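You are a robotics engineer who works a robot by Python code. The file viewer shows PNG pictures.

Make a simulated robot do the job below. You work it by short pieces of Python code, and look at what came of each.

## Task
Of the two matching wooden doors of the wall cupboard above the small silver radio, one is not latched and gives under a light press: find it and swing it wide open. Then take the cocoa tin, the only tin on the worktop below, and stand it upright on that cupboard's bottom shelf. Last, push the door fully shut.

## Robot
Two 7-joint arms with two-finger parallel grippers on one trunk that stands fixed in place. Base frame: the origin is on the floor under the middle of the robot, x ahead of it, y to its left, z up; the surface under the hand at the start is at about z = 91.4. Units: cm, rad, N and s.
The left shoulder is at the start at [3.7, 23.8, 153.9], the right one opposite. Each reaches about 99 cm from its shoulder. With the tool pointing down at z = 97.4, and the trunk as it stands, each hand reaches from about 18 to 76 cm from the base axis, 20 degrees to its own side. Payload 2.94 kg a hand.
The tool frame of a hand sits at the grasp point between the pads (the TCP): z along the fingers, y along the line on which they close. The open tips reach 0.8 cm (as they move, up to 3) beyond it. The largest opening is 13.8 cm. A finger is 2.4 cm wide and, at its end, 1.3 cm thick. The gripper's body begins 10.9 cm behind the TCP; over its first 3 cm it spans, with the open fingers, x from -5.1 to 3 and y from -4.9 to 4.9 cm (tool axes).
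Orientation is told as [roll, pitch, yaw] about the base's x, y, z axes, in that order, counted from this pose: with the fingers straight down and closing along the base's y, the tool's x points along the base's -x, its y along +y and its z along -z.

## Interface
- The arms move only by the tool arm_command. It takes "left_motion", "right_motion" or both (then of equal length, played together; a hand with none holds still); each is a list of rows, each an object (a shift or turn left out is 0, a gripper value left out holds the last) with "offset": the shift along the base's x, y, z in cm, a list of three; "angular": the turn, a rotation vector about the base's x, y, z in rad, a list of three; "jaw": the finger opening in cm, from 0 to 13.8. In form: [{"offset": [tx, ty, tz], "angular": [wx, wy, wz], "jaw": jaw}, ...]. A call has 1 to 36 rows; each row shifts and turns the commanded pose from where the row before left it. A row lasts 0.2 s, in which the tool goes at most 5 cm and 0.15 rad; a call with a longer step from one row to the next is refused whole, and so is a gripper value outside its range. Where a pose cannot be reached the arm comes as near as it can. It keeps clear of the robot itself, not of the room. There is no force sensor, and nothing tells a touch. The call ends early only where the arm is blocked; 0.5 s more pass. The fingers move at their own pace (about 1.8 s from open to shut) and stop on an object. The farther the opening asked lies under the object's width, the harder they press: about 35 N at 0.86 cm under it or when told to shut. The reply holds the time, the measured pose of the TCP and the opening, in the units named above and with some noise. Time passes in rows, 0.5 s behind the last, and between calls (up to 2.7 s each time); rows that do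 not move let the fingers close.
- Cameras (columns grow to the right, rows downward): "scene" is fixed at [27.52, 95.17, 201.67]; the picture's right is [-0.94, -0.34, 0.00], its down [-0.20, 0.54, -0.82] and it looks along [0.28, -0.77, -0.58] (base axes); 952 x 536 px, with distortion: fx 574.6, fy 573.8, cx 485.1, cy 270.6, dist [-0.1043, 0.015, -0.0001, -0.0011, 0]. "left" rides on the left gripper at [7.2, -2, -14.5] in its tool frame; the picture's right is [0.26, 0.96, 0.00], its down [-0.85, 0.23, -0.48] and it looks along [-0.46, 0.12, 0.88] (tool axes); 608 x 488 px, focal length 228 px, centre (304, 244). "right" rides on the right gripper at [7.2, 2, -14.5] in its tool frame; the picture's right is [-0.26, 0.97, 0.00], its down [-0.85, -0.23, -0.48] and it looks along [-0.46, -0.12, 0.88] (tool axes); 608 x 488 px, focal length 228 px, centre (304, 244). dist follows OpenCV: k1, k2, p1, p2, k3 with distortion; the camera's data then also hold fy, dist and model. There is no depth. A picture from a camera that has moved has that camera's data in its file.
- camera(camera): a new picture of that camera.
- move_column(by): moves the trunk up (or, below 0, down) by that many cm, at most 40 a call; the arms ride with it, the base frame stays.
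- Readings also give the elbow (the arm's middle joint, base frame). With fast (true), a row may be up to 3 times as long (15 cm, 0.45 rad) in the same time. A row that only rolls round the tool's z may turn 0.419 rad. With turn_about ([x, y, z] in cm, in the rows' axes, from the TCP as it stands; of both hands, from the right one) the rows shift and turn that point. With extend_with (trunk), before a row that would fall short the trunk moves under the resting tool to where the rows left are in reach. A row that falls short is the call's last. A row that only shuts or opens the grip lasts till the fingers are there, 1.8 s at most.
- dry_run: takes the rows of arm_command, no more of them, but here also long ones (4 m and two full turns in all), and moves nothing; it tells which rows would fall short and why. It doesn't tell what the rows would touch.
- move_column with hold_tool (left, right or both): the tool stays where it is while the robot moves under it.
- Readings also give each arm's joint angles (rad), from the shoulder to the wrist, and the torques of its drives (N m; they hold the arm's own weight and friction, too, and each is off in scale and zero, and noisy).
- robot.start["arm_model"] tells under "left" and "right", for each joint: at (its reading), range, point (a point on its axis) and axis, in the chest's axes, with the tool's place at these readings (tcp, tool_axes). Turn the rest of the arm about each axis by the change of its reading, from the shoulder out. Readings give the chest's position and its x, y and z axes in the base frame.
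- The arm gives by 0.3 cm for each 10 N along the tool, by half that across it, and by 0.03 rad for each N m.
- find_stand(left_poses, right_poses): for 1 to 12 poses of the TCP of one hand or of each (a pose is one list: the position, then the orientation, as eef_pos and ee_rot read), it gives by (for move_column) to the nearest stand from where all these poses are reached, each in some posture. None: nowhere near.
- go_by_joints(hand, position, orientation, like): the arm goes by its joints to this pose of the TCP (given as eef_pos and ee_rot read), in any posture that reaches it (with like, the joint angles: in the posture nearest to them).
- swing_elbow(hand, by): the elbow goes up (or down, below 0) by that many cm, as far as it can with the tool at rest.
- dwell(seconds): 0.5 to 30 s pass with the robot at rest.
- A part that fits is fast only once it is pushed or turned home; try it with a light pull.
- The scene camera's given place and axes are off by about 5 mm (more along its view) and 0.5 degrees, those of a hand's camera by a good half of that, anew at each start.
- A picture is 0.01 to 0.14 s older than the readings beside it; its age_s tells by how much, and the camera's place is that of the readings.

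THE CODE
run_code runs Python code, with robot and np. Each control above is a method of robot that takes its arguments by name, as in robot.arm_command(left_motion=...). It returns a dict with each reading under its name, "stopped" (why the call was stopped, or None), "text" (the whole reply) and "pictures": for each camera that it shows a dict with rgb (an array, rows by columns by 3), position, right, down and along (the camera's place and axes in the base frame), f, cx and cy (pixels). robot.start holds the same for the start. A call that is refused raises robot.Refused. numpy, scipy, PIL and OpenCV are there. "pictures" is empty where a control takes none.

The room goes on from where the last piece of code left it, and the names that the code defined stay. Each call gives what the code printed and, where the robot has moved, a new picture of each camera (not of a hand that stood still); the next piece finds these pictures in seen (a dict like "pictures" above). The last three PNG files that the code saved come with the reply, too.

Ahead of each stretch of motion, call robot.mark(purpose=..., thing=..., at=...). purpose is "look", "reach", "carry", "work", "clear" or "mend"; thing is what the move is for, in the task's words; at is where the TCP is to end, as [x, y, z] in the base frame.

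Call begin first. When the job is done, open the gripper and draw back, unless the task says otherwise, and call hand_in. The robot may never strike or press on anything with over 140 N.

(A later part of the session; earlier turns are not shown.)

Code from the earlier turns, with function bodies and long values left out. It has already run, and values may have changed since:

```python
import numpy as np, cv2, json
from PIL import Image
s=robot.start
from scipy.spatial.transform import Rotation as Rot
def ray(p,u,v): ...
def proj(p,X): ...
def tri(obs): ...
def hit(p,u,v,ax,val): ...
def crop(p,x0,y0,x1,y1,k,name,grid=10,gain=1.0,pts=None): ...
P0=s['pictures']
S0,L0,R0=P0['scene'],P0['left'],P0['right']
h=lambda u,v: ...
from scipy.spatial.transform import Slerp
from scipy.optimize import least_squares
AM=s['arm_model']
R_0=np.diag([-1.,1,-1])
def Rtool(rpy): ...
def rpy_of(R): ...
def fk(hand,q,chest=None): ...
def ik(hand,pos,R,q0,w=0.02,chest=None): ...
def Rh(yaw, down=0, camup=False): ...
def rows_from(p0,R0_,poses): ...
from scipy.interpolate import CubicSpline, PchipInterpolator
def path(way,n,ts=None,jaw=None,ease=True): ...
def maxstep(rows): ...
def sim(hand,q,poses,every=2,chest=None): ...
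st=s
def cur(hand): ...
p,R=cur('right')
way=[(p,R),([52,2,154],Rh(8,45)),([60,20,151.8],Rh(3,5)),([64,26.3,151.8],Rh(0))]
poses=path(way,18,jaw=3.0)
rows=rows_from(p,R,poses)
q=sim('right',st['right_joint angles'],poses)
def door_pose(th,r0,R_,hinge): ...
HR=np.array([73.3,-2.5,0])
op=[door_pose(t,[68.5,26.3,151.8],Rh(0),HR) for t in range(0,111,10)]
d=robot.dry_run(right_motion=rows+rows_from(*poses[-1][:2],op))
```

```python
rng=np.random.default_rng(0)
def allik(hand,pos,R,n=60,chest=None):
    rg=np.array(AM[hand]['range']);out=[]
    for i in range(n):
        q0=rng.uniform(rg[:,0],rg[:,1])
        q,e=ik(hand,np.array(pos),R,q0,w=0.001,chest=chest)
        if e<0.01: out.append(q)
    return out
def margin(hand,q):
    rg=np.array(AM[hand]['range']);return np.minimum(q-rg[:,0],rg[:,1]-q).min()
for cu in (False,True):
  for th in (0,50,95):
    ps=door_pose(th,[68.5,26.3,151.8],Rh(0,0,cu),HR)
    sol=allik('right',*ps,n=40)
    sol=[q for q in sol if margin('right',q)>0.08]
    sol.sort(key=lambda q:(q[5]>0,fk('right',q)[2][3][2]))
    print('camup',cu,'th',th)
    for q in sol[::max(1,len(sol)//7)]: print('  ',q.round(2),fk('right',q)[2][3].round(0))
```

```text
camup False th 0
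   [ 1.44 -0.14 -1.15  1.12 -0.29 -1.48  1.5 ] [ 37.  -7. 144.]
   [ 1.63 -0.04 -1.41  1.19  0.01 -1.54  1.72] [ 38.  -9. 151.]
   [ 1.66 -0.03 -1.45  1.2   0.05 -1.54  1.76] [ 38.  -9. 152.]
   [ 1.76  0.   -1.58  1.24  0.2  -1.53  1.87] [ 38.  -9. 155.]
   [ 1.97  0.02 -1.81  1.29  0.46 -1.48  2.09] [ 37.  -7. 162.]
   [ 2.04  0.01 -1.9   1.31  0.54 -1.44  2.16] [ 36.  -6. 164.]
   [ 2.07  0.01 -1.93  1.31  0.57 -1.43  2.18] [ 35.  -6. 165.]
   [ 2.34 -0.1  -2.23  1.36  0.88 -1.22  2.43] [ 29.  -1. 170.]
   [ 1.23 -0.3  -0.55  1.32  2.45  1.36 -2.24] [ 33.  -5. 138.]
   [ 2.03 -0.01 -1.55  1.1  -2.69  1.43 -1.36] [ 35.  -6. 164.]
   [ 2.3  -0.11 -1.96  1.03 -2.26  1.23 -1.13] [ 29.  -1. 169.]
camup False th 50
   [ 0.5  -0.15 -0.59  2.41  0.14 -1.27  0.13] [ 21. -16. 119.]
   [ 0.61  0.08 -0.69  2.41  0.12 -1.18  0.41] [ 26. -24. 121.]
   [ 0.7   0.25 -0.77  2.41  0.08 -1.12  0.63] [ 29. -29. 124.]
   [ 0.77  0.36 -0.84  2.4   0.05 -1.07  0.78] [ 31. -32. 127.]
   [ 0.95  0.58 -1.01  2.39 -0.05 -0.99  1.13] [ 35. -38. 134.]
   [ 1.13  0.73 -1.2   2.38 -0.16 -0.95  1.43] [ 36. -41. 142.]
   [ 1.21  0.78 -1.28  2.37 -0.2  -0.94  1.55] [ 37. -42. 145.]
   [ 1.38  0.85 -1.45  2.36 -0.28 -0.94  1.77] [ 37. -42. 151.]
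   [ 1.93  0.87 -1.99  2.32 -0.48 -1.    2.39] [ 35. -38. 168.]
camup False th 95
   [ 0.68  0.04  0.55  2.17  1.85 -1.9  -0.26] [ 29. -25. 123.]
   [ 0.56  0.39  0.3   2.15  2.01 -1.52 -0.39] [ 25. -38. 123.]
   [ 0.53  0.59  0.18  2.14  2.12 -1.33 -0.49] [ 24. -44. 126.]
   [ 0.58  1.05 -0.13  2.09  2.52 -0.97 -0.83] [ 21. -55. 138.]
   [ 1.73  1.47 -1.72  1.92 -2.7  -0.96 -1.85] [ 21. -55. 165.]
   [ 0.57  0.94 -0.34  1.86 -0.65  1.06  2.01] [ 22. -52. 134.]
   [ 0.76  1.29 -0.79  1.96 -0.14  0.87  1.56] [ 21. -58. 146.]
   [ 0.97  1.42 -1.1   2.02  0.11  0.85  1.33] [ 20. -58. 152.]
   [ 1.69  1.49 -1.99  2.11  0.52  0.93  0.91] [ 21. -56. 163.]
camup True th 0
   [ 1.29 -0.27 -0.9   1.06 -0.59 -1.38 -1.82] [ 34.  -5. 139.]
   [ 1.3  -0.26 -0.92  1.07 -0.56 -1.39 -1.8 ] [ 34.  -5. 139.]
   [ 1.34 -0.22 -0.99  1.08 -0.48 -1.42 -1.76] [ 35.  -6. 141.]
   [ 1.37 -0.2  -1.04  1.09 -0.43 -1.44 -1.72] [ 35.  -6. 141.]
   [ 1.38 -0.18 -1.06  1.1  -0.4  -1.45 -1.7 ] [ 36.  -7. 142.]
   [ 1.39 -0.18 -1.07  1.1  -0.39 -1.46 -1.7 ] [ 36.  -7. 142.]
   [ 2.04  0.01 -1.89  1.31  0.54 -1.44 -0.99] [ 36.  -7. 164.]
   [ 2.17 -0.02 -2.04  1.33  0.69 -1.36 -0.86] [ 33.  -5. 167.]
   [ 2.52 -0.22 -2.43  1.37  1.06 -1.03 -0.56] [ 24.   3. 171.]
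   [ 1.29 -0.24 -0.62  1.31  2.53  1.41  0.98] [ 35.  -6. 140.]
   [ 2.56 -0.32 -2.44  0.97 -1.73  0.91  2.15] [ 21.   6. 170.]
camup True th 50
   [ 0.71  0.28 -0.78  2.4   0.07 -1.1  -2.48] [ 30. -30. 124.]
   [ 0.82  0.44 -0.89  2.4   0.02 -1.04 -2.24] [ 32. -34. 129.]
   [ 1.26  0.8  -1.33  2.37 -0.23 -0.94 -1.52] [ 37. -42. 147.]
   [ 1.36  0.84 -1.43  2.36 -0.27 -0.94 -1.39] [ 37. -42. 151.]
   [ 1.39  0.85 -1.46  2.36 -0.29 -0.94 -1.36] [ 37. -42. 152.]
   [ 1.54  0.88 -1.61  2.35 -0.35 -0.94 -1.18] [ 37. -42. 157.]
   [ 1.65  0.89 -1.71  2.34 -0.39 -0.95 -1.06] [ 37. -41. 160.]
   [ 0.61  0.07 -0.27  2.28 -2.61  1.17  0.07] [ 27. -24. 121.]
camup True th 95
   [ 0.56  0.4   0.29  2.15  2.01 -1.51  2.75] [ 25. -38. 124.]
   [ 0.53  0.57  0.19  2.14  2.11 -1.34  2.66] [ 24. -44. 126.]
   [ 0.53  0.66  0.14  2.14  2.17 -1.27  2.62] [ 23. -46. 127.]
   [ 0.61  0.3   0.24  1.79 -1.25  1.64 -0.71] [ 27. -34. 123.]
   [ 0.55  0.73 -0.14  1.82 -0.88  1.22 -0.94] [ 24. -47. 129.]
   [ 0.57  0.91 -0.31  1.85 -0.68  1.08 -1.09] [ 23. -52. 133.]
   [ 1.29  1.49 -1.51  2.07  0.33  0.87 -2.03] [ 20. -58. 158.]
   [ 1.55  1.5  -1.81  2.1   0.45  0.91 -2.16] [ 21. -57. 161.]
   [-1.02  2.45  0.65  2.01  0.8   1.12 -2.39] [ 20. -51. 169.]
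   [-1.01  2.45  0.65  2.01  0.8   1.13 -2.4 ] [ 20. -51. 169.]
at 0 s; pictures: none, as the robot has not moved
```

```python
def segd(a,b,c,d):
    t=np.linspace(0,1,25)[:,None];A=a+(b-a)*t;C=c+(d-c)*t
    return np.linalg.norm(A[:,None]-C[None],axis=2).min()
def segs(hand,q,chest=None):
    p,R,pts=fk(hand,q,chest);sg=-1 if hand=='left' else 1
    return {'up':(pts[1],pts[3]),'fore':(pts[3],pts[5]),'hand':(pts[5],p-R[:,2]*11),'fing':(p-R[:,2]*11,p+R[:,2]*1),'cam':(p-R[:,2]*14.5,p+R@np.array([8,2*sg,-14.5]))}
def armd(ql,qr):
    A=segs('left',ql);B=segs('right',qr)
    return min((round(segd(*A[a],*B[b]),1),a,b) for a in A for b in B)
qL=np.array(st['left_joint angles']);qR=np.array(st['right_joint angles'])
for tgt,yaw in (([62,26.3,151.8],0),([58,20,151.8],10)):
  qg,e=ik('right',np.array(tgt),Rh(yaw,0,True),np.array([1.66,0.1,-1.45,1.4,0.0,-1.54,-1.38]),w=0.003)
  print(qg.round(2),e)
  for t in np.linspace(0,1,11):
    q=qR+(qg-qR)*t;p,R,pts=fk('right',q)
    print(round(t,1),p.round(0),R[:,2].round(2),'elb',pts[3].round(0),'wr',pts[5].round(0),armd(qL,q))
q2=sim('right',qg,[door_pose(t,[68.5,26.3,151.8],Rh(0,0,True),HR) for t in range(0,111,5)],2)
```

```text
[ 1.65 -0.02 -1.44  1.4   0.04 -1.73 -1.39] 8.615376399959565e-07
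0.0 [ 43.  -4. 170.] [ 0.  0. -1.] elb [ 25. -31. 184.] wr [ 43.  -4. 196.] (np.float64(20.5), 'fore', 'cam')
0.1 [ 47.   7. 167.] [ 0.07  0.27 -0.96] elb [ 28. -29. 182.] wr [ 45.   1. 191.] (np.float64(13.4), 'fore', 'cam')
0.2 [ 49.  18. 165.] [ 0.11  0.52 -0.85] elb [ 31. -26. 180.] wr [ 46.   5. 186.] (np.float64(9.2), 'fore', 'cam')
0.3 [ 51.  27. 164.] [ 0.14  0.74 -0.66] elb [ 33. -24. 177.] wr [ 47.   8. 181.] (np.float64(8.6), 'fore', 'cam')
0.4 [ 52.  34. 165.] [ 0.2   0.88 -0.43] elb [ 35. -21. 174.] wr [ 47.  12. 176.] (np.float64(9.5), 'fing', 'fing')
0.5 [ 55.  39. 166.] [ 0.3   0.93 -0.19] elb [ 37. -19. 171.] wr [ 47.  15. 171.] (np.float64(6.7), 'fing', 'fing')
0.6 [ 57.  40. 167.] [0.46 0.89 0.01] elb [ 38. -17. 167.] wr [ 46.  17. 167.] (np.float64(8.4), 'fing', 'fing')
0.7 [ 61.  39. 165.] [0.64 0.75 0.13] elb [ 39. -15. 163.] wr [ 44.  20. 162.] (np.float64(11.3), 'fing', 'fing')
0.8 [ 63.  36. 162.] [0.82 0.55 0.16] elb [ 39. -13. 159.] wr [ 42.  22. 158.] (np.float64(14.8), 'fing', 'fing')
0.9 [ 64.  32. 158.] [0.95 0.29 0.11] elb [ 39. -11. 155.] wr [ 39.  24. 155.] (np.float64(17.4), 'fing', 'cam')
1.0 [ 62.  26. 152.] [ 1. -0.  0.] elb [ 39.  -9. 151.] wr [ 36.  26. 152.] (np.float64(21.0), 'fing', 'cam')
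[ 1.57  0.23 -1.45  1.84 -0.04 -1.74 -1.4 ] 2.1713956913259656e-06
0.0 [ 43.  -4. 170.] [ 0.  0. -1.] elb [ 25. -31. 184.] wr [ 43.  -4. 196.] (np.float64(20.5), 'fore', 'cam')
0.1 [ 46.   6. 166.] [ 0.06  0.25 -0.97] elb [ 28. -30. 182.] wr [ 45.  -0. 191.] (np.float64(14.0), 'fore', 'cam')
0.2 [ 48.  16. 163.] [ 0.08  0.5  -0.86] elb [ 31. -28. 180.] wr [ 46.   3. 185.] (np.float64(10.0), 'fore', 'cam')
0.3 [ 49.  24. 161.] [ 0.09  0.71 -0.69] elb [ 33. -27. 177.] wr [ 46.   6. 179.] (np.float64(9.5), 'fore', 'cam')
0.4 [ 49.  30. 161.] [ 0.14  0.87 -0.48] elb [ 35. -25. 174.] wr [ 46.   8. 174.] (np.float64(10.7), 'fore', 'cam')
0.5 [ 51.  34. 162.] [ 0.23  0.94 -0.25] elb [ 37. -24. 171.] wr [ 45.  10. 169.] (np.float64(10.4), 'fing', 'fing')
0.6 [ 53.  36. 163.] [ 0.38  0.92 -0.06] elb [ 39. -23. 167.] wr [ 43.  12. 164.] (np.float64(9.5), 'fing', 'fing')
0.7 [ 55.  34. 162.] [0.56 0.83 0.07] elb [ 40. -22. 163.] wr [ 41.  13. 160.] (np.float64(11.9), 'fing', 'fing')
0.8 [ 58.  31. 160.] [0.74 0.66 0.12] elb [ 41. -21. 159.] wr [ 38.  14. 157.] (np.float64(16.6), 'fing', 'fing')
0.9 [ 59.  26. 156.] [0.9  0.43 0.09] elb [ 41. -20. 155.] wr [ 36.  15. 154.] (np.float64(20.3), 'fore', 'cam')
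1.0 [ 58.  20. 152.] [0.98 0.17 0.  ] elb [ 41. -19. 151.] wr [ 33.  16. 152.] (np.float64(21.1), 'up', 'fore')
0 [ 68.  26. 152.] [ 1.67 -0.02 -1.47  1.21  0.07 -1.54 -1.37] elb [ 39.  -9. 152.] wr [ 43.  26. 152.] 0.0
2 [ 64.  25. 152.] [ 1.62  0.14 -1.46  1.55 -0.   -1.55 -1.38] elb [ 41. -15. 152.] wr [ 38.  21. 152.] 0.0
4 [ 59.  23. 152.] [ 1.58  0.29 -1.46  1.83 -0.06 -1.5  -1.38] elb [ 42. -20. 152.] wr [ 35.  14. 152.] 0.0
6 [ 55.  20. 152.] [ 1.53  0.45 -1.47  2.06 -0.13 -1.4  -1.39] elb [ 42. -27. 152.] wr [ 32.   7. 152.] 0.0
8 [ 51.  16. 152.] [ 1.47  0.63 -1.48  2.24 -0.2  -1.21 -1.38] elb [ 40. -34. 152.] wr [ 31.  -0. 152.] 0.0
10 [ 48.  12. 152.] [ 1.39  0.85 -1.45  2.36 -0.28 -0.94 -1.37] elb [ 37. -42. 152.] wr [ 32.  -7. 152.] 0.0
12 [ 46.   8. 152.] [ 1.24  1.06 -1.34  2.39 -0.39 -0.55 -1.32] elb [ 32. -50. 151.] wr [ 33. -15. 152.] 0.0
14 [ 45.   3. 152.] [ 0.98  1.19 -1.06  2.34 -0.43 -0.11 -1.31] elb [ 26. -55. 147.] wr [ 36. -21. 152.] 0.0
16 [ 44.  -2. 152.] [ 0.76  1.24 -0.81  2.23 -0.32  0.31 -1.42] elb [ 22. -57. 144.] wr [ 40. -28. 152.] 0.0
18 [ 44.  -7. 152.] [ 0.71  1.26 -0.73  2.06 -0.22  0.7  -1.51] elb [ 20. -58. 144.] wr [ 45. -33. 152.] 0.0
20 [ 46. -12. 152.] [ 0.77  1.24 -0.76  1.83 -0.18  1.06 -1.54] elb [ 22. -57. 145.] wr [ 50. -38. 152.] 0.0
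22 [ 48. -17. 152.] [ 0.88  1.17 -0.82  1.55 -0.17  1.42 -1.55] elb [ 25. -55. 145.] wr [ 57. -41. 152.] 0.0
at 0 s; pictures: none, as the robot has not moved
```

```python
for tgt,yaw in (([56,8,151.8],10),([56,12,151.8],20),([54,15,151.8],30),([56,12,149],20),([56,2,151.8],0),([57,15,151.8],20)):
  qg,e=ik('right',np.array(tgt),Rh(yaw,0,True),np.array([1.5,0.5,-1.45,2.0,-0.15,-1.54,-1.38]),w=0.003)
  ds=[];xs=[];dev=[]
  for t in np.linspace(0,1,21):
    q=qR+(qg-qR)*t;p,R,pts=fk('right',q);ds.append(armd(qL,q));xs.append(p[0])
    dev.append(segd(p,p,np.array(st['right_eef_pos']),np.array(tgt,float)))
  print(tgt,yaw,qg.round(2),fk('right',qg)[2][3].round(0),min(ds),round(max(xs),1),round(max(dev),1))
print('tin dia',np.linalg.norm(hit(S0,454.2,441,2,103.6)-hit(S0,493.2,441,2,103.6)), 'base front',hit(S0,474,491.3,2,91.4),'lid',hit(S0,473.7,440,2,104),hit(L0,242.8,146.3,2,104),hit(R0,393.3,158.8,2,104))
for cu in (False,True):
  for nm,ps in (('tin',([55.1,24.4,99],Rh(-20,20,cu))),('shelf',([82,14,150],Rh(-20,20,cu)))):
    sol=allik('left',*ps,n=40)
    sol=[q for q in sol if margin('left',q)>0.08]
    sol.sort(key=lambda q:(q[5]>0,fk('left',q)[2][3][2]))
    print('camup',cu,nm)
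    for q in sol[::max(1,len(sol)//7)]: print('  ',q.round(2),fk('left',q)[2][3].round(0))
```

```text
[56, 8, 151.8] 10 [ 1.47  0.52 -1.45  2.2  -0.11 -1.79 -1.43] [ 41. -30. 151.] (np.float64(10.9), 'fore', 'cam') 56.7 23.5
[56, 12, 151.8] 20 [ 1.48  0.54 -1.46  2.18 -0.13 -1.58 -1.41] [ 41. -31. 151.] (np.float64(11.2), 'fore', 'cam') 56.1 19.3
[54, 15, 151.8] 30 [ 1.48  0.57 -1.47  2.2  -0.16 -1.4  -1.4 ] [ 41. -32. 151.] (np.float64(11.7), 'fore', 'cam') 54.0 15.5
[56, 12, 149] 20 [ 1.44  0.53 -1.51  2.16 -0.19 -1.58 -1.39] [ 41. -31. 149.] (np.float64(12.4), 'fore', 'cam') 56.2 18.7
[56, 2, 151.8] 0 [ 1.44  0.55 -1.44  2.24 -0.1  -1.97 -1.44] [ 41. -32. 150.] (np.float64(11.1), 'fore', 'cam') 57.8 27.9
[57, 15, 151.8] 20 [ 1.5   0.47 -1.46  2.08 -0.11 -1.56 -1.41] [ 42. -28. 151.] (np.float64(10.8), 'fore', 'cam') 57.1 18.4
tin dia 8.148864951635906 base front [54.39 28.   91.4 ] lid [ 55.74  24.21 104.  ] [ 54.9   24.59 104.  ] [ 54.84  24.22 104.  ]
camup False tin
   [-0.19 -0.04  0.07  1.83  0.8  -0.64 -0.89] [ -2.  24. 113.]
   [-0.11 -0.26  0.32  1.83  0.81 -0.85 -1.13] [  1.  16. 114.]
   [-0.18  0.37 -0.37  1.74  0.27 -0.22  0.01] [ -2.  37. 115.]
   [-0.16  0.43 -0.43  1.68 -0.02 -0.15  0.35] [ -1.  39. 116.]
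   [-0.15  0.45 -0.45  1.64 -0.21 -0.11  0.58] [ -1.  40. 116.]
   [-0.13  0.48 -0.45  1.55 -0.73 -0.02  1.12] [ -0.  41. 117.]
   [ 0.4   0.98 -1.34  1.51 -1.35 -0.59  2.5 ] [ 16.  54. 130.]
   [ 0.61  1.01 -1.65  1.52 -1.24 -0.76  2.58] [ 21.  53. 133.]
   [ 0.76  0.99 -1.88  1.52 -1.16 -0.88  2.65] [ 24.  52. 135.]
   [ 0.16  0.91 -0.81  1.82  2.51  0.39 -1.63] [ 10.  53. 126.]
camup False shelf
   [ 1.02 -0.05  0.22  1.6   0.14 -1.36 -0.16] [ 36.  18. 133.]
   [ 0.95  0.34 -0.2   1.64  0.4  -1.22  0.26] [ 36.  31. 133.]
   [ 0.96  0.42 -0.28  1.65  0.44 -1.18  0.34] [ 36.  34. 134.]
   [ 1.02  0.65 -0.54  1.67  0.55 -1.04  0.59] [ 36.  40. 139.]
   [ 1.4   1.02 -1.29  1.69  0.57 -0.66  1.19] [ 34.  47. 155.]
   [ 2.13 -0.32  2.14  1.45 -0.66 -1.08 -1.33] [ 32.   1. 163.]
   [ 1.17  0.85 -0.62  1.41 -2.23  0.85 -2.76] [ 35.  45. 147.]
   [ 1.78  1.04 -1.63  1.4  -2.03  0.4  -2.25] [ 33.  44. 165.]
   [ 2.23  0.82 -2.33  1.48 -2.67  0.21 -1.07] [ 32.  34. 177.]
camup True tin
   [-0.1  -0.29  0.36  1.83  0.81 -0.88  1.98] [  2.  15. 114.]
   [-0.15  0.46 -0.46  1.62 -0.31 -0.09 -2.46] [ -1.  40. 116.]
   [ 0.03  0.76 -0.66  1.49 -1.76 -0.16 -0.66] [  6.  49. 122.]
   [ 0.34  0.97 -1.23  1.5  -1.39 -0.53 -0.66] [ 14.  53. 129.]
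   [ 0.68  1.   -1.76  1.52 -1.2  -0.81 -0.53] [ 22.  53. 134.]
   [-0.18  0.09  0.09  1.48 -1.73  0.49 -1.44] [ -2.  29. 113.]
   [ 0.09  0.85 -0.67  1.79  2.66  0.3   1.29] [  8.  52. 125.]
camup True shelf
   [ 1.05 -0.1   0.3   1.59  0.1  -1.37  2.91] [ 36.  16. 133.]
   [ 1.18  0.89 -0.91  1.69  0.61 -0.84 -2.24] [ 35.  46. 147.]
   [ 1.77  1.06 -1.85  1.66  0.35 -0.43 -1.42] [ 33.  45. 165.]
   [ 2.07  0.96 -2.33  1.53 -0.23 -0.25 -0.56] [ 32.  40. 172.]
   [ 0.97  0.38  0.06  1.45 -2.58  1.19 -0.08] [ 36.  33. 135.]
   [ 1.24  0.91 -0.75  1.41 -2.18  0.78  0.46] [ 35.  46. 150.]
   [ 1.62  1.05 -1.39  1.4  -2.04  0.5   0.77] [ 34.  46. 161.]
at 0 s; pictures: none, as the robot has not moved
```

```python
tgt=[54,14.5,150.5];Rg=Rh(29,0,True)
qg,e=ik('right',np.array(tgt),Rg,np.array([1.48,0.57,-1.47,2.2,-0.16,-1.4,-1.4]),w=0.003)
print(qg.round(2),rpy_of(Rg))
robot.mark(purpose='reach',thing='right door of the wall cupboard',at=tgt)
st=robot.go_by_joints(hand='right',position=tgt,orientation=rpy_of(Rg).tolist(),like=qg.tolist())
print(st['text'])
```

```text
solution.py:74: UserWarning: Gimbal lock detected. Setting third angle to zero since it is not possible to uniquely determine all angles.
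[ 1.46  0.57 -1.49  2.2  -0.19 -1.42 -1.39] [2.63544717 1.57079633 0.        ]
time: 5.0
left_eef_pos: [49.82, 43.66, 168.79]
left_ee_rot: [0.0, -0.001, 0.001]
left_opening: 13.8
left_joint angles: [2.304, 0.241, 1.649, 1.319, 0.944, 2.005, 1.883]
left_joint torques: [29.71, 1.87, -10.58, -2.92, 1.13, -0.17, 0.23]
left_elbow: [31.54, 17.16, 178.43]
right_eef_pos: [54.06, 14.49, 150.52]
right_ee_rot: [-0.82, 1.567, 2.829]
right_opening: 13.82
right_joint angles: [1.733, 0.609, -1.745, 2.21, -0.126, -1.426, -1.087]
right_joint torques: [20.84, 6.59, 10.0, 0.07, -1.37, -0.52, -0.01]
right_elbow: [40.26, -30.57, 160.68]
trunk travel left (down, up): [-67.5, 5.9]
chest position: [0.11, -0.05, 150.68]
chest axes: [[1.0, 0.0, -0.0011], [0.0, 1.0, 0.0], [0.0011, 0.0, 1.0]]
at 5 s; pictures: scene, right
```

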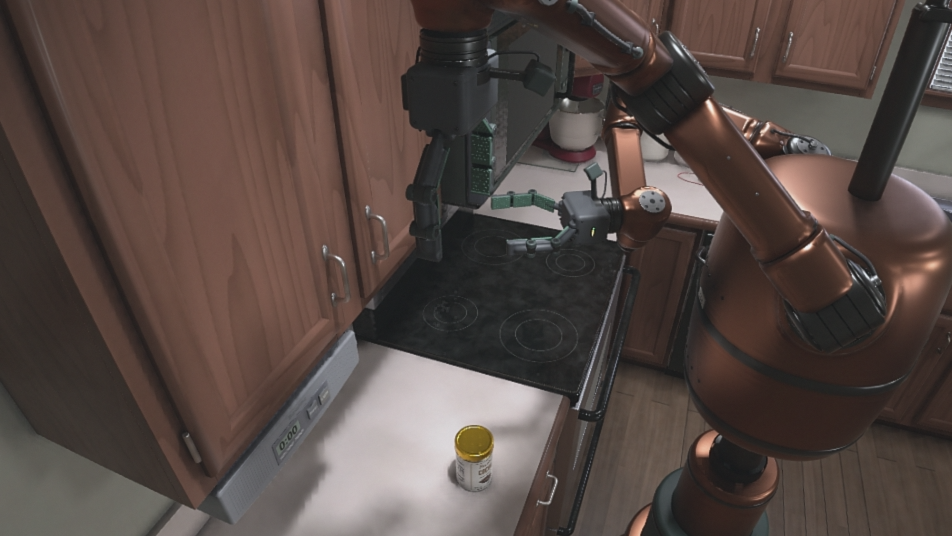

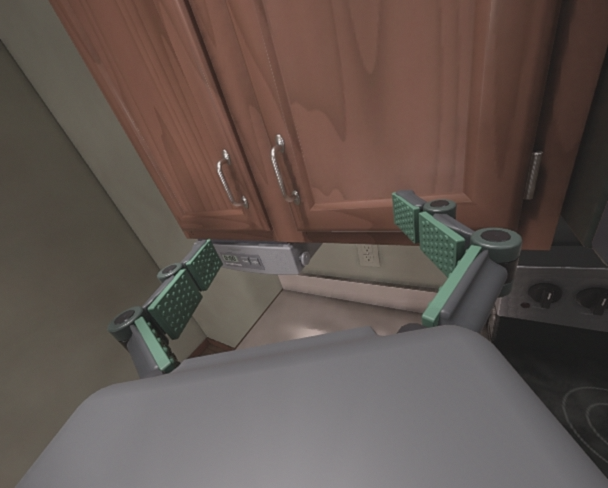

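```python
import warnings;warnings.filterwarnings('ignore')
R1=seen['right'];S1=seen['scene']
print({k:v for k,v in R1.items() if k!='rgb'})
crop(R1,200,120,330,260,7,'a.png',gain=1.5)
crop(R1,480,130,590,265,7,'b.png',gain=1.8)
```

```text
{'position': array([ 42.42,   5.66, 157.68]), 'right': array([ 0.47  , -0.8423, -0.2637]), 'down': array([-0.5312, -0.0313, -0.8467]), 'along': array([ 0.7049,  0.5381, -0.4621]), 'f': 228.1, 'cx': 304.0, 'cy': 244.0, 'age_s': 0.026}
at 5 s; pictures: a.png, b.png
```

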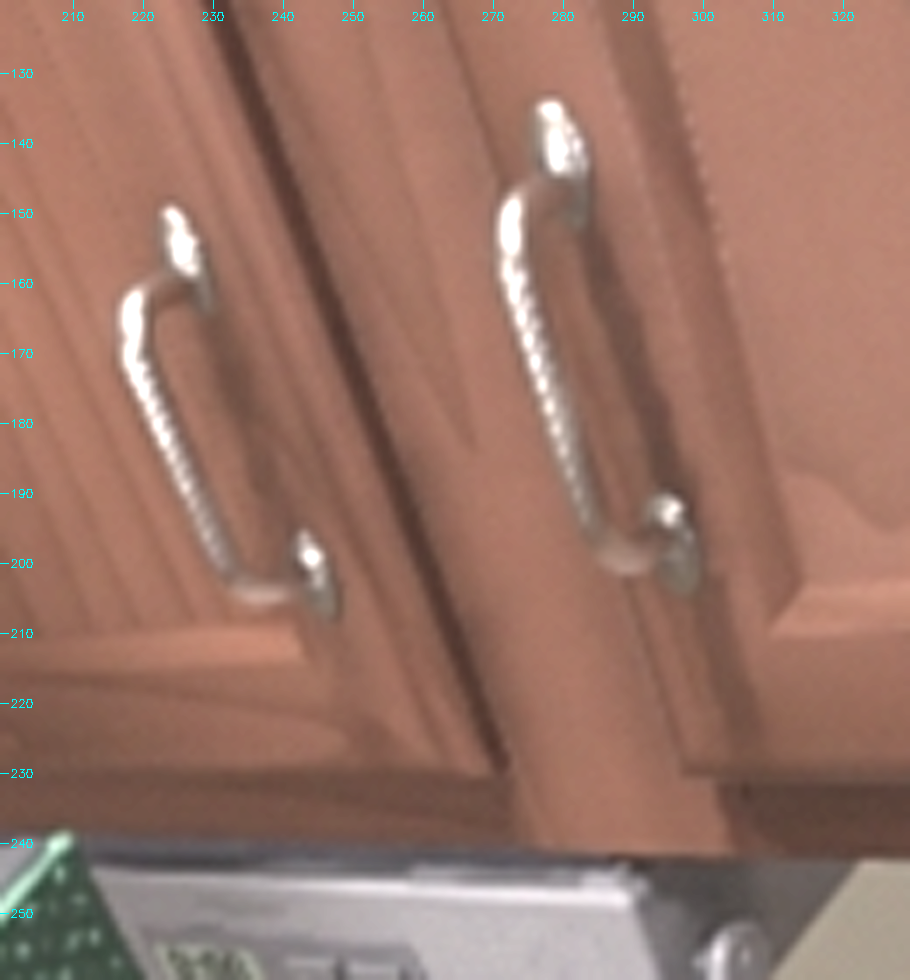

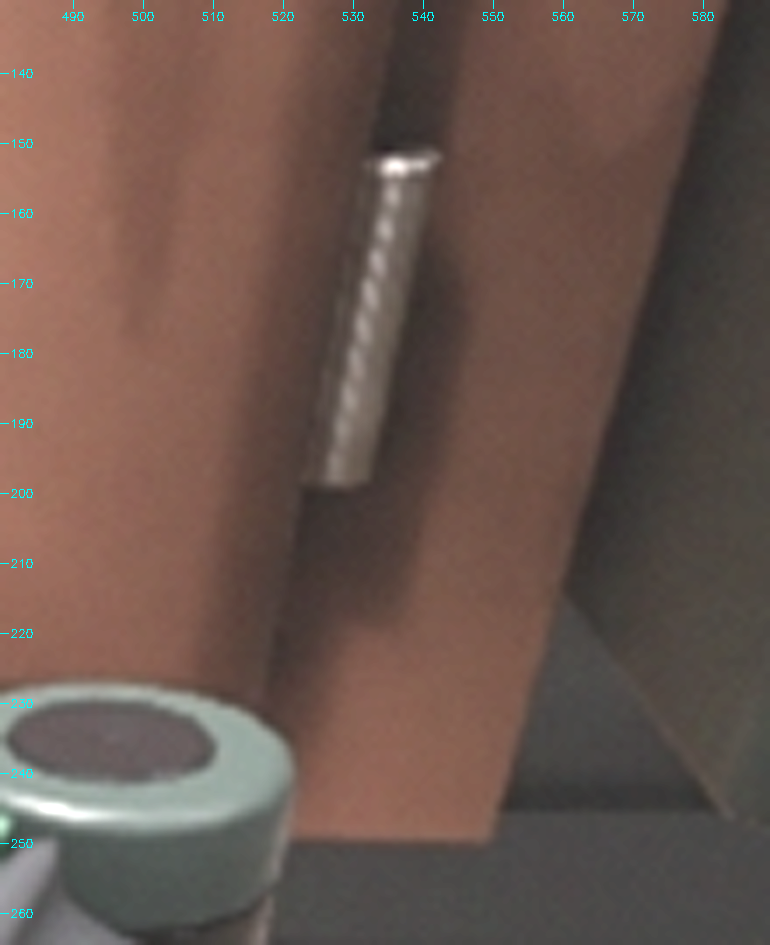

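```python
def adj(p,c):
    B=np.stack([p['right'],p['down'],p['along']],1);U,_,V=np.linalg.svd(B);B=U@V
    B2=B@Rot.from_rotvec(c[3:]).as_matrix();q=dict(p)
    q['position']=np.array(p['position'])+B@c[:3];q['right'],q['down'],q['along']=B2.T
    return q
CAM={'S0':('s',S0),'L0':('l',L0),'R0':('r',R0),'R1':('r',R1)}
OBS={'Ltip':[('S0',324.0,244.8),('L0',237.2,321.8),('R0',605,292.5),('R1',223.5,149.3)],
'Rtip':[('S0',366.6,204.8),('L0',156.3,305.7),('R0',524.5,307.3),('R1',277.5,133.7)],
'Llow':[('S0',334.5,306),('R0',540,256.5),('R1',246.7,207.5)],
'Rlow':[('S0',374,263.5),('L0',190,264.5),('R1',297.7,204.3)],
'RhT':[('R0',346.8,310),('R1',537,152.3)],'RhB':[('R0',343.3,294.7),('R1',527.5,198.7)],
'cabR':[('R0',328.7,282.7),('R1',550,249.7)],
'lid':[('S0',473.7,440),('L0',242.8,146.3),('R0',393.3,158.8)],
'LhT':[('S0',185.7,434.7),('L0',387.5,320)],'cabL':[('S0',195,508.5),('L0',380.3,289.5)],
'wt':[('S0',*h(1128,793)),('L0',*h(331,153)),('R0',*h(599,286))],
'ring':[('S0',*h(1077,669)),('L0',*h(210,197)),('R0',*h(524,374))],
'ring2':[('S0',*h(901,625)),('L0',*h(227,356)),('R0',*h(564,486))],
'Rdoorcorner':[('S0',364.5,297),('R1',297.3,230),('L0',212,255.5)]}
def bundle(show=True):
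    global CE,PT
    names=list(OBS);X0=np.array([tri([(CAM[c][1],u,v) for c,u,v in OBS[n]])[0] for n in names])
    def f(x):
        ce={'s':x[:6],'l':x[6:12],'r':x[12:18]};X=x[18:].reshape(-1,3)
        cams={k:adj(p,ce[t]) for k,(t,p) in CAM.items()}
        r=[(proj(cams[c],X[i])[0]-[u,v])/0.7 for i,n in enumerate(names) for c,u,v in OBS[n]]
        sg=np.r_[.4,.4,.7,.007,.007,.007,[.22]*3,[.004]*3,[.22]*3,[.004]*3]
        return np.r_[np.concatenate(r),x[:18]/sg]
    r=least_squares(f,np.r_[np.zeros(18),X0.ravel()],loss='soft_l1')
    CE={'s':r.x[:6],'l':r.x[6:12],'r':r.x[12:18]};PT=dict(zip(names,r.x[18:].reshape(-1,3)))
    if show:
        for k in CE: print(k,CE[k].round(3))
        for n in names: print(n,PT[n].round(2),[np.round(proj(adj(CAM[c][1],CE[CAM[c][0]]),PT[n])[0]-[u,v],1).tolist() for c,u,v in OBS[n]])
bundle()
A1=adj(R1,CE['r']);AS=adj(S0,CE['s'])
y=PT['Rtip'][1]
print('bar',hit(A1,273,158,1,y),hit(A1,278,177,1,y),hit(A1,283.5,193,1,y),hit(AS,383.7,225,1,y),hit(AS,386.5,253,1,y))
```

```text
s [-0.054  0.076  0.102 -0.003  0.002 -0.007]
l [ 0.066 -0.162  0.32  -0.001  0.003 -0.   ]
r [ 0.012  0.176 -0.982  0.     0.004  0.002]
Ltip [ 72.17  38.97 157.25] [[-0.4, -0.4], [0.1, -1.0], [-0.1, 0.1], [-0.2, -0.0]]
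Rtip [ 72.11  26.84 157.28] [[-0.1, 0.3], [0.1, -0.2], [-0.5, 0.3], [-0.5, -0.5]]
Llow [ 72.25  38.98 145.99] [[0.1, -0.2], [0.9, -0.1], [1.1, 0.6]]
Rlow [ 72.08  26.93 146.06] [[-0.3, 0.1], [-0.3, -0.4], [-0.1, -0.1]]
RhT [ 72.92  -1.96 149.19] [[0.2, 0.0], [0.1, 0.0]]
RhB [ 72.85  -1.94 144.36] [[0.2, 0.0], [0.1, 0.0]]
cabR [ 74.2   -5.12 137.07] [[-0.3, -0.1], [-0.1, -0.1]]
lid [ 54.89  24.95 104.41] [[0.3, 0.2], [-0.3, 0.1], [0.2, 0.3]]
LhT [ 73.67  68.41 148.65] [[0.2, 0.2], [-0.1, 0.5]]
cabL [ 74.68  71.1  136.67] [[-0.0, -0.0], [0.0, -0.0]]
wt [42.33 -4.88 91.65] [[-1.2, -0.2], [0.2, -0.3], [-0.3, -0.5]]
ring [ 54.14 -23.89  92.95] [[0.3, 0.1], [-0.2, 0.5], [0.1, -0.2]]
ring2 [ 81.09 -24.13  92.99] [[0.3, 0.1], [0.1, 0.2], [0.0, 0.3]]
Rdoorcorner [ 73.09  29.42 140.47] [[0.4, -0.2], [0.2, 0.2], [0.5, 0.6]]
bar [ 69.4   26.84 154.42] [ 69.15  26.84 151.72] [ 69.23  26.84 149.18] [ 69.36  26.84 154.2 ] [ 69.4   26.84 148.8 ]
at 5 s; pictures: none, as the robot has not moved
```

```python
CMD={'right':(np.array([54,14.5,150.5]),Rh(29,0,True)),'left':cur('left')}
def go(right=None,left=None,dry=False,**kw):
    global st
    a={}
    if right is not None: a['right_motion']=rows_from(*CMD['right'],right)
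    if left is not None: a['left_motion']=rows_from(*CMD['left'],left)
    for k,v in a.items(): print(k,len(v),maxstep(v))
    if dry:
        d=robot.dry_run(**a);print(d['text']);return d
    st=robot.arm_command(**a,**kw)
    for hnd,ps in (('right',right),('left',left)):
        if ps is None: continue
        CMD[hnd]=(np.array(ps[-1][0],float),ps[-1][1])
        p,R=cur(hnd)
        print(hnd,'pos',p,'err',(p-CMD[hnd][0]).round(2),Rot.from_matrix(R@CMD[hnd][1].T).as_rotvec().round(3),'jaw',st[hnd+'_opening'],'\n q',st[hnd+'_joint angles'],'\n tq',st[hnd+'_joint torques'],'elb',st[hnd+'_elbow'])
    print('t',st['time'],'stopped',st['stopped'],'chest',st['chest position'])
    if st['stopped']: print(st['text'])
    return st
tgt=[64.5,26.7,151.6]
poses=path([CMD['right'],([60,23.5,151.3],Rh(9,0,True)),(tgt,Rh(0,0,True))],8,jaw=2.4)
go(right=poses,dry=True)
robot.mark(purpose='reach',thing='right door of the wall cupboard',at=tgt)
_=go(right=poses)
```

```text
right_motion 8 (np.float64(2.56), np.float64(0.08))
every row is in reach
right_motion 8 (np.float64(2.56), np.float64(0.08))
right pos [ 64.61  26.74 151.51] err [ 0.11  0.04 -0.09] [-0.002  0.005  0.003] jaw 2.37 
 q [1.845, 0.009, -1.642, 1.363, 0.298, -1.628, -1.182] 
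 tq [22.39, 11.68, 9.24, -2.48, -1.63, -0.27, -0.05] elb [38.07, -8.16, 158.21]
t 7.2 stopped None chest [0.02, -0.05, 150.55]
at 7 s; pictures: scene, right
```

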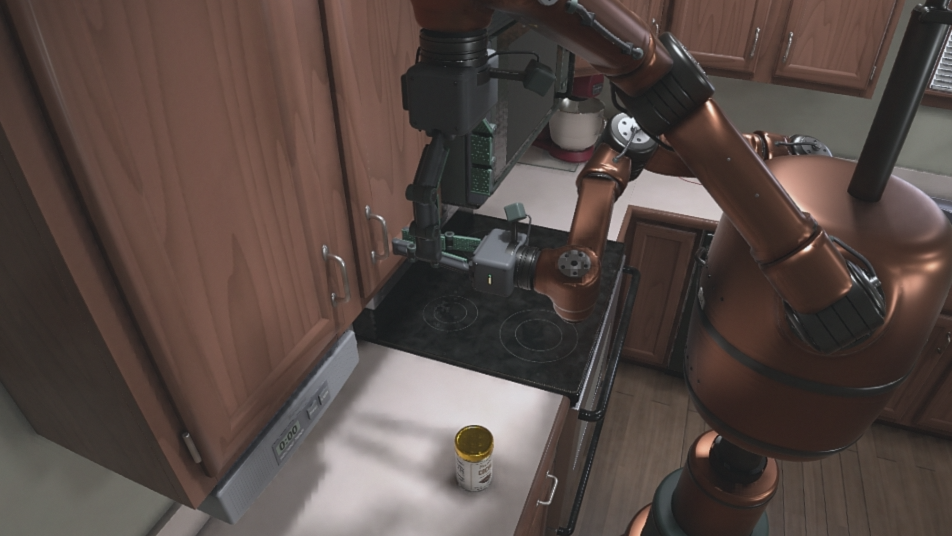

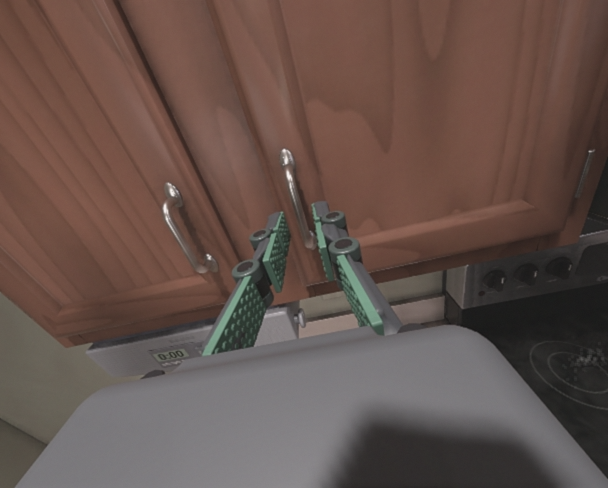

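```python
R2=seen['right'];S2=seen['scene'];st2=st
crop(R2,150,135,370,300,6,'a.png',gain=1.5)
crop(S2,350,190,470,300,9,'b.png',gain=1.5)
crop(R2,540,130,608,250,8,'c.png',gain=2)
```

```text
at 7 s; pictures: a.png, b.png, c.png
```

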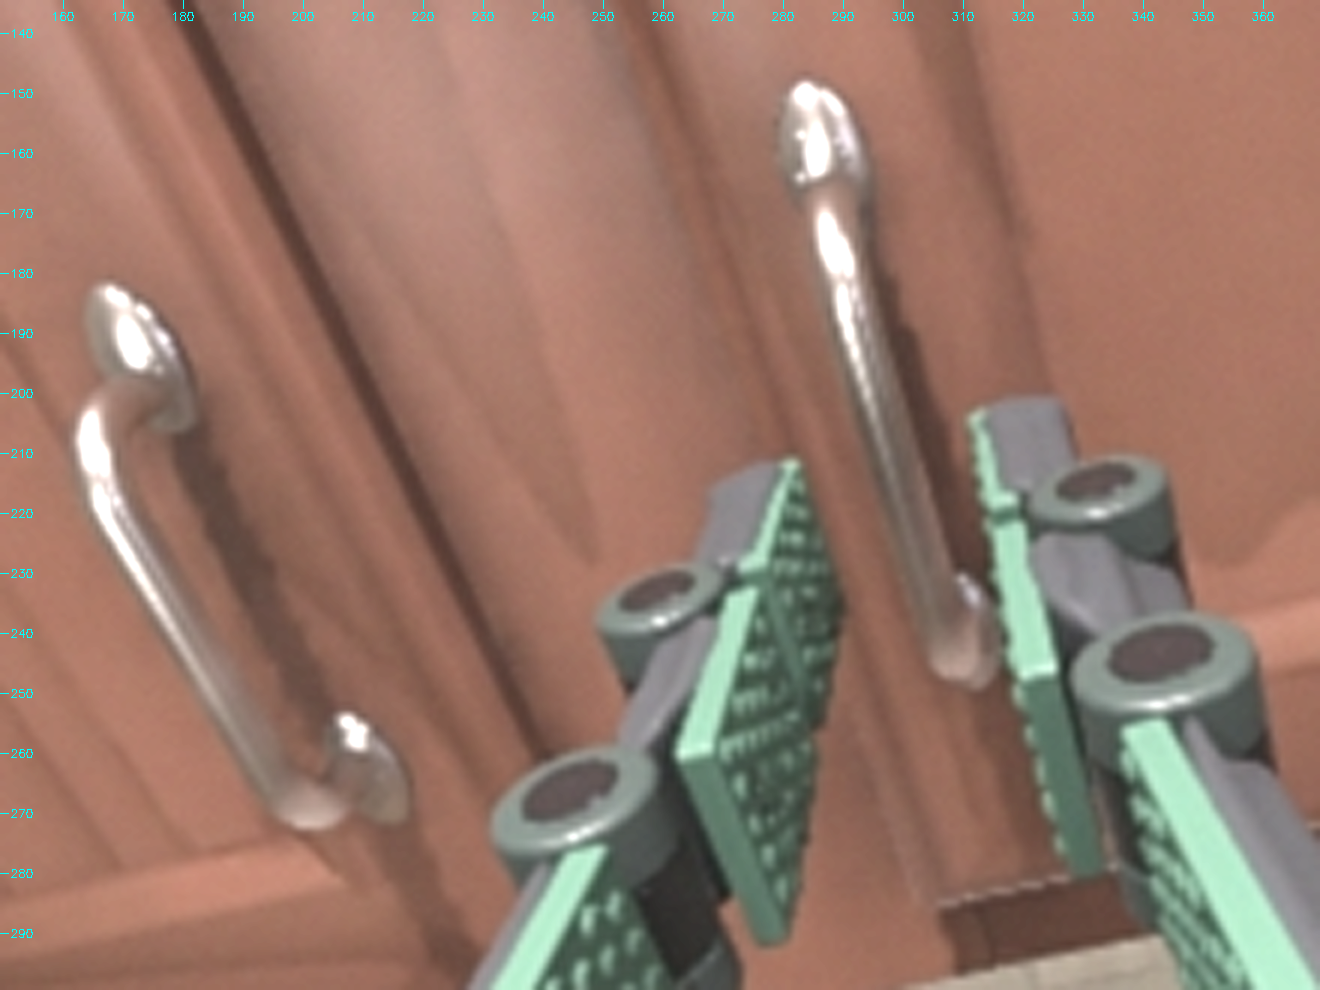

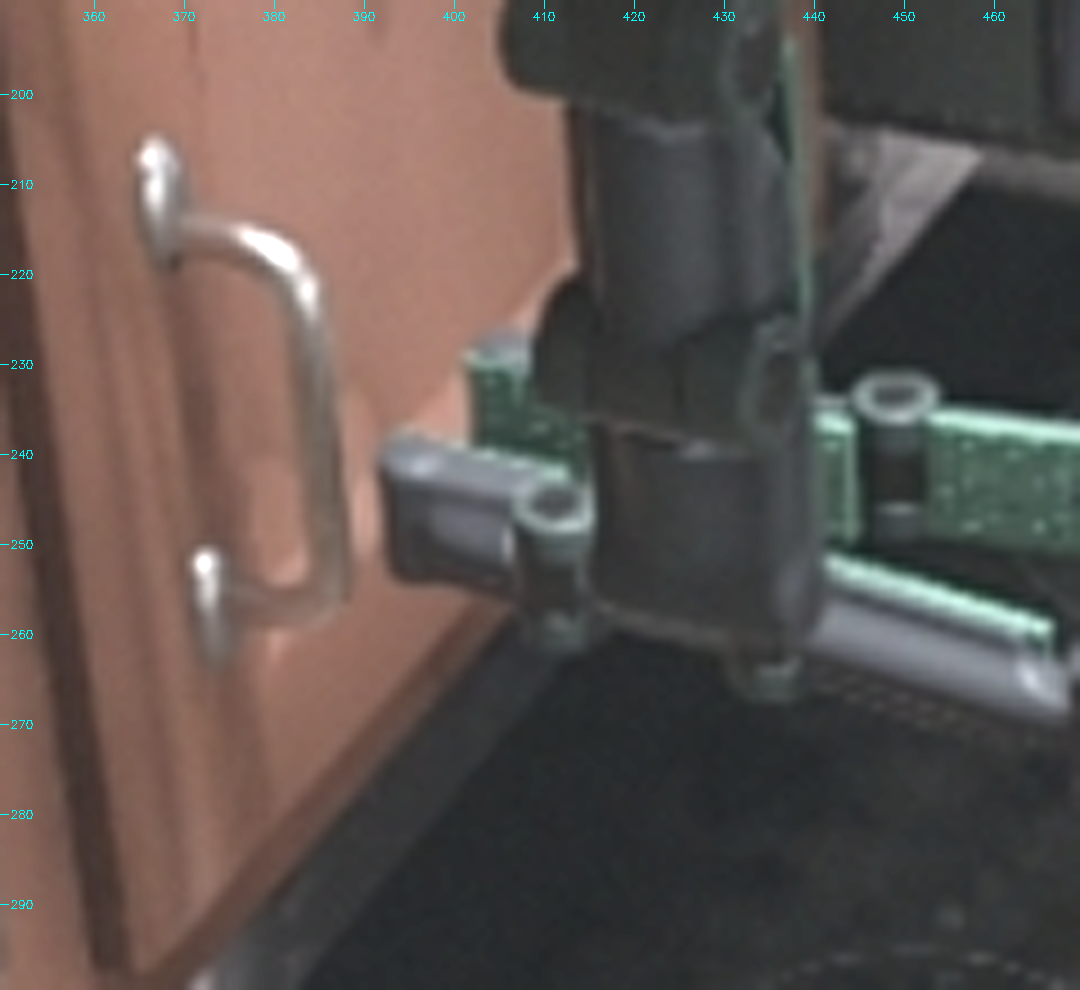

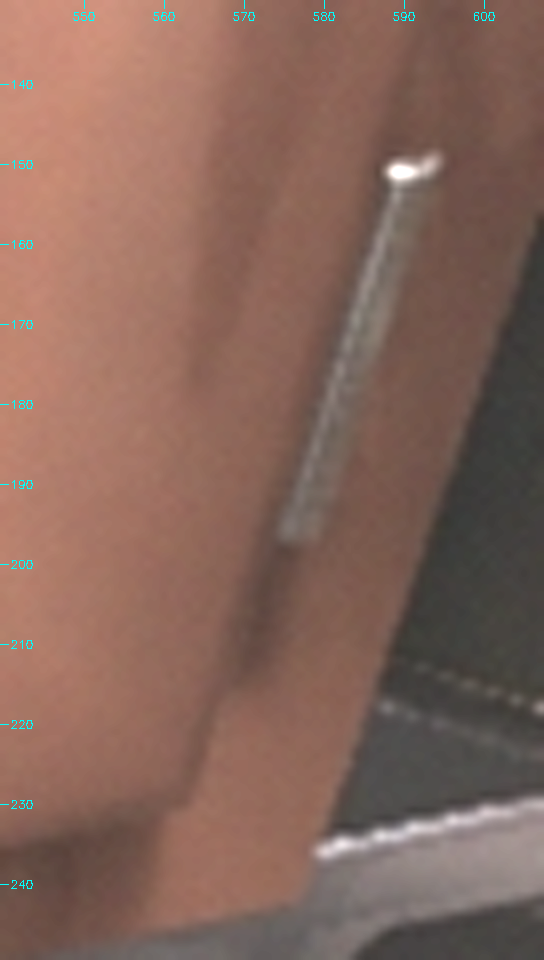

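```python
CAM['R2']=('r',R2)
OBS['Ltip'].append(('R2',167,181.8));OBS['Rtip'].append(('R2',283.7,148))
OBS['Llow'].append(('R2',216.5,271.3))
OBS['RhT'].append(('R2',591,150.3));OBS['RhB'].append(('R2',576.8,197))
OBS['Rdoorcorner'].append(('R2',305.5,285.7))
OBS['tipR']=[('S0',401.5,228.7),('R2',311.3,203.3)]
OBS['tipL']=[('S0',394.3,237.7),('R2',282.7,211)]
bundle()
A2=adj(R2,CE['r']);AS=adj(S0,CE['s'])
y=PT['Rtip'][1]
print('bar',hit(AS,383.7,225,1,y),hit(AS,386.5,253,1,y),'feet',hit(AS,365,211,1,y),hit(AS,371,256,1,y))
print('bar y',hit(A2,292,190,0,69.4),hit(A2,306,236,0,69.4))
print(hit(A2,311.3,203.3,2,152.71),hit(A2,282.7,211,2,152.71))
```

```text
s [-0.208  0.099  0.015 -0.005  0.001 -0.008]
l [ 0.084 -0.078  0.489 -0.002  0.005 -0.001]
r [ 0.114  0.38  -0.648  0.002  0.005  0.003]
Ltip [ 72.45  39.09 157.07] [[-0.4, -0.5], [0.1, -0.8], [0.3, 0.0], [-0.6, -0.6], [0.5, 0.4]]
Rtip [ 72.4   26.94 157.06] [[-0.1, 0.5], [0.3, -0.0], [-0.5, 0.1], [-0.7, -1.0], [0.2, 0.0]]
Llow [ 72.52  39.14 145.8 ] [[-0.1, -0.3], [1.2, -0.2], [0.5, 0.1], [0.2, 0.2]]
Rlow [ 72.39  27.   145.77] [[-0.3, 0.3], [-0.3, -0.4], [-0.1, -0.3]]
RhT [ 73.31  -1.96 148.88] [[-0.2, 0.2], [-0.1, -0.5], [0.1, 0.7]]
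RhB [ 73.27  -1.94 144.02] [[-0.2, 0.3], [-0.1, -0.5], [0.1, 0.8]]
cabR [ 74.5   -5.12 136.69] [[-0.8, -0.2], [-0.1, -0.1]]
lid [ 55.09  25.13 104.16] [[0.2, 0.2], [-0.3, 0.2], [0.2, 0.2]]
LhT [ 73.89  68.63 148.5 ] [[0.2, 0.2], [-0.1, 0.5]]
cabL [ 74.89  71.34 136.49] [[-0.0, -0.0], [0.0, -0.0]]
wt [42.54 -4.7  91.39] [[-1.2, -0.2], [0.3, -0.3], [-0.4, -0.5]]
ring [ 54.37 -23.71  92.67] [[0.3, 0.1], [-0.2, 0.5], [0.1, -0.1]]
ring2 [ 81.37 -23.96  92.65] [[0.4, 0.1], [0.2, 0.2], [-0.0, 0.5]]
Rdoorcorner [ 73.42  29.42 140.11] [[0.6, -0.1], [0.6, 0.3], [0.1, 0.5], [-0.4, -0.0]]
tipR [ 67.25  25.54 152.93] [[0.0, 0.4], [0.0, -0.2]]
tipL [ 67.31  28.   152.86] [[-0.1, -0.7], [-0.0, 0.3]]
bar [ 69.64  26.94 153.99] [ 69.69  26.94 148.58] feet [ 72.81  26.94 155.93] [ 72.77  26.94 147.24]
bar y [ 69.4   26.99 153.83] [ 69.4   26.96 149.13]
[ 67.87  25.57 152.71] [ 67.81  28.08 152.71]
at 7 s; pictures: none, as the robot has not moved
```

```python
def jac(hand,q):
    J=np.zeros((6,7));p,R,_=fk(hand,q)
    for i in range(7):
        d=np.array(q,float);d[i]+=1e-4;p2,R2_,_=fk(hand,d)
        J[:3,i]=(p2-p)/1e-4/100;J[3:,i]=Rot.from_matrix(R2_@R.T).as_rotvec()/1e-4
    return J
def dforce(hand,a,b):
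    J=jac(hand,b[hand+'_joint angles']);dt=np.array(b[hand+'_joint torques'])-np.array(a[hand+'_joint torques'])
    return np.linalg.lstsq(J[:3].T,dt,rcond=None)[0].round(1)
Rr=Rh(0,0,True)
robot.mark(purpose='work',thing='right door of the wall cupboard (light press)',at=[70.1,26.9,151.6])
poses=[(np.array([x,26.9,151.6]),Rr,None) for x in (65.3,66.8,68.2,69.1,69.6,69.9,70.1)]
st3=go(right=poses)
print(dforce('right',st2,st3))
S3=robot.camera(camera='scene')['pictures']['scene']
def shift(a,b,x0,y0,x1,y1):
    g=lambda p:cv2.GaussianBlur(cv2.cvtColor(p['rgb'],cv2.COLOR_RGB2GRAY).astype(np.float32),(0,0),0.8)
    A=g(a)[y0:y1,x0:x1];B=g(b)
    W=np.array([[1,0,x0],[0,1,y0]],np.float32)
    try: cc,W=cv2.findTransformECC(A,B,W,cv2.MOTION_TRANSLATION,(3,100,1e-6),None,1)
    except Exception as e: return None
    return np.round([W[0,2]-x0,W[1,2]-y0,cc],2)
print('R foot',shift(S2,S3,360,200,380,220),'R edge',shift(S2,S3,352,275,376,304),'L handle',shift(S2,S3,316,238,350,275))
crop(S3,350,190,470,300,9,'b.png',gain=1.5)
```

```text
right_motion 7 (np.float64(1.5), np.float64(0.0))
right pos [ 69.55  26.97 151.47] err [-0.55  0.07 -0.13] [-0.002  0.004  0.002] jaw 2.37 
 q [1.84, -0.016, -1.684, 1.185, 0.307, -1.473, -1.192] 
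 tq [24.51, 14.66, 8.5, -5.96, -1.82, 0.41, -0.11] elb [37.77, -7.59, 157.07]
t 8.9 stopped None chest [-0.21, -0.1, 150.63]
[11.3  5.2  3.3]
R foot [-0.11 -0.02  0.99] R edge [ 0.51 -1.04  0.89] L handle [-0.01 -0.    1.  ]
at 9 s; pictures: scene, right, b.png
```

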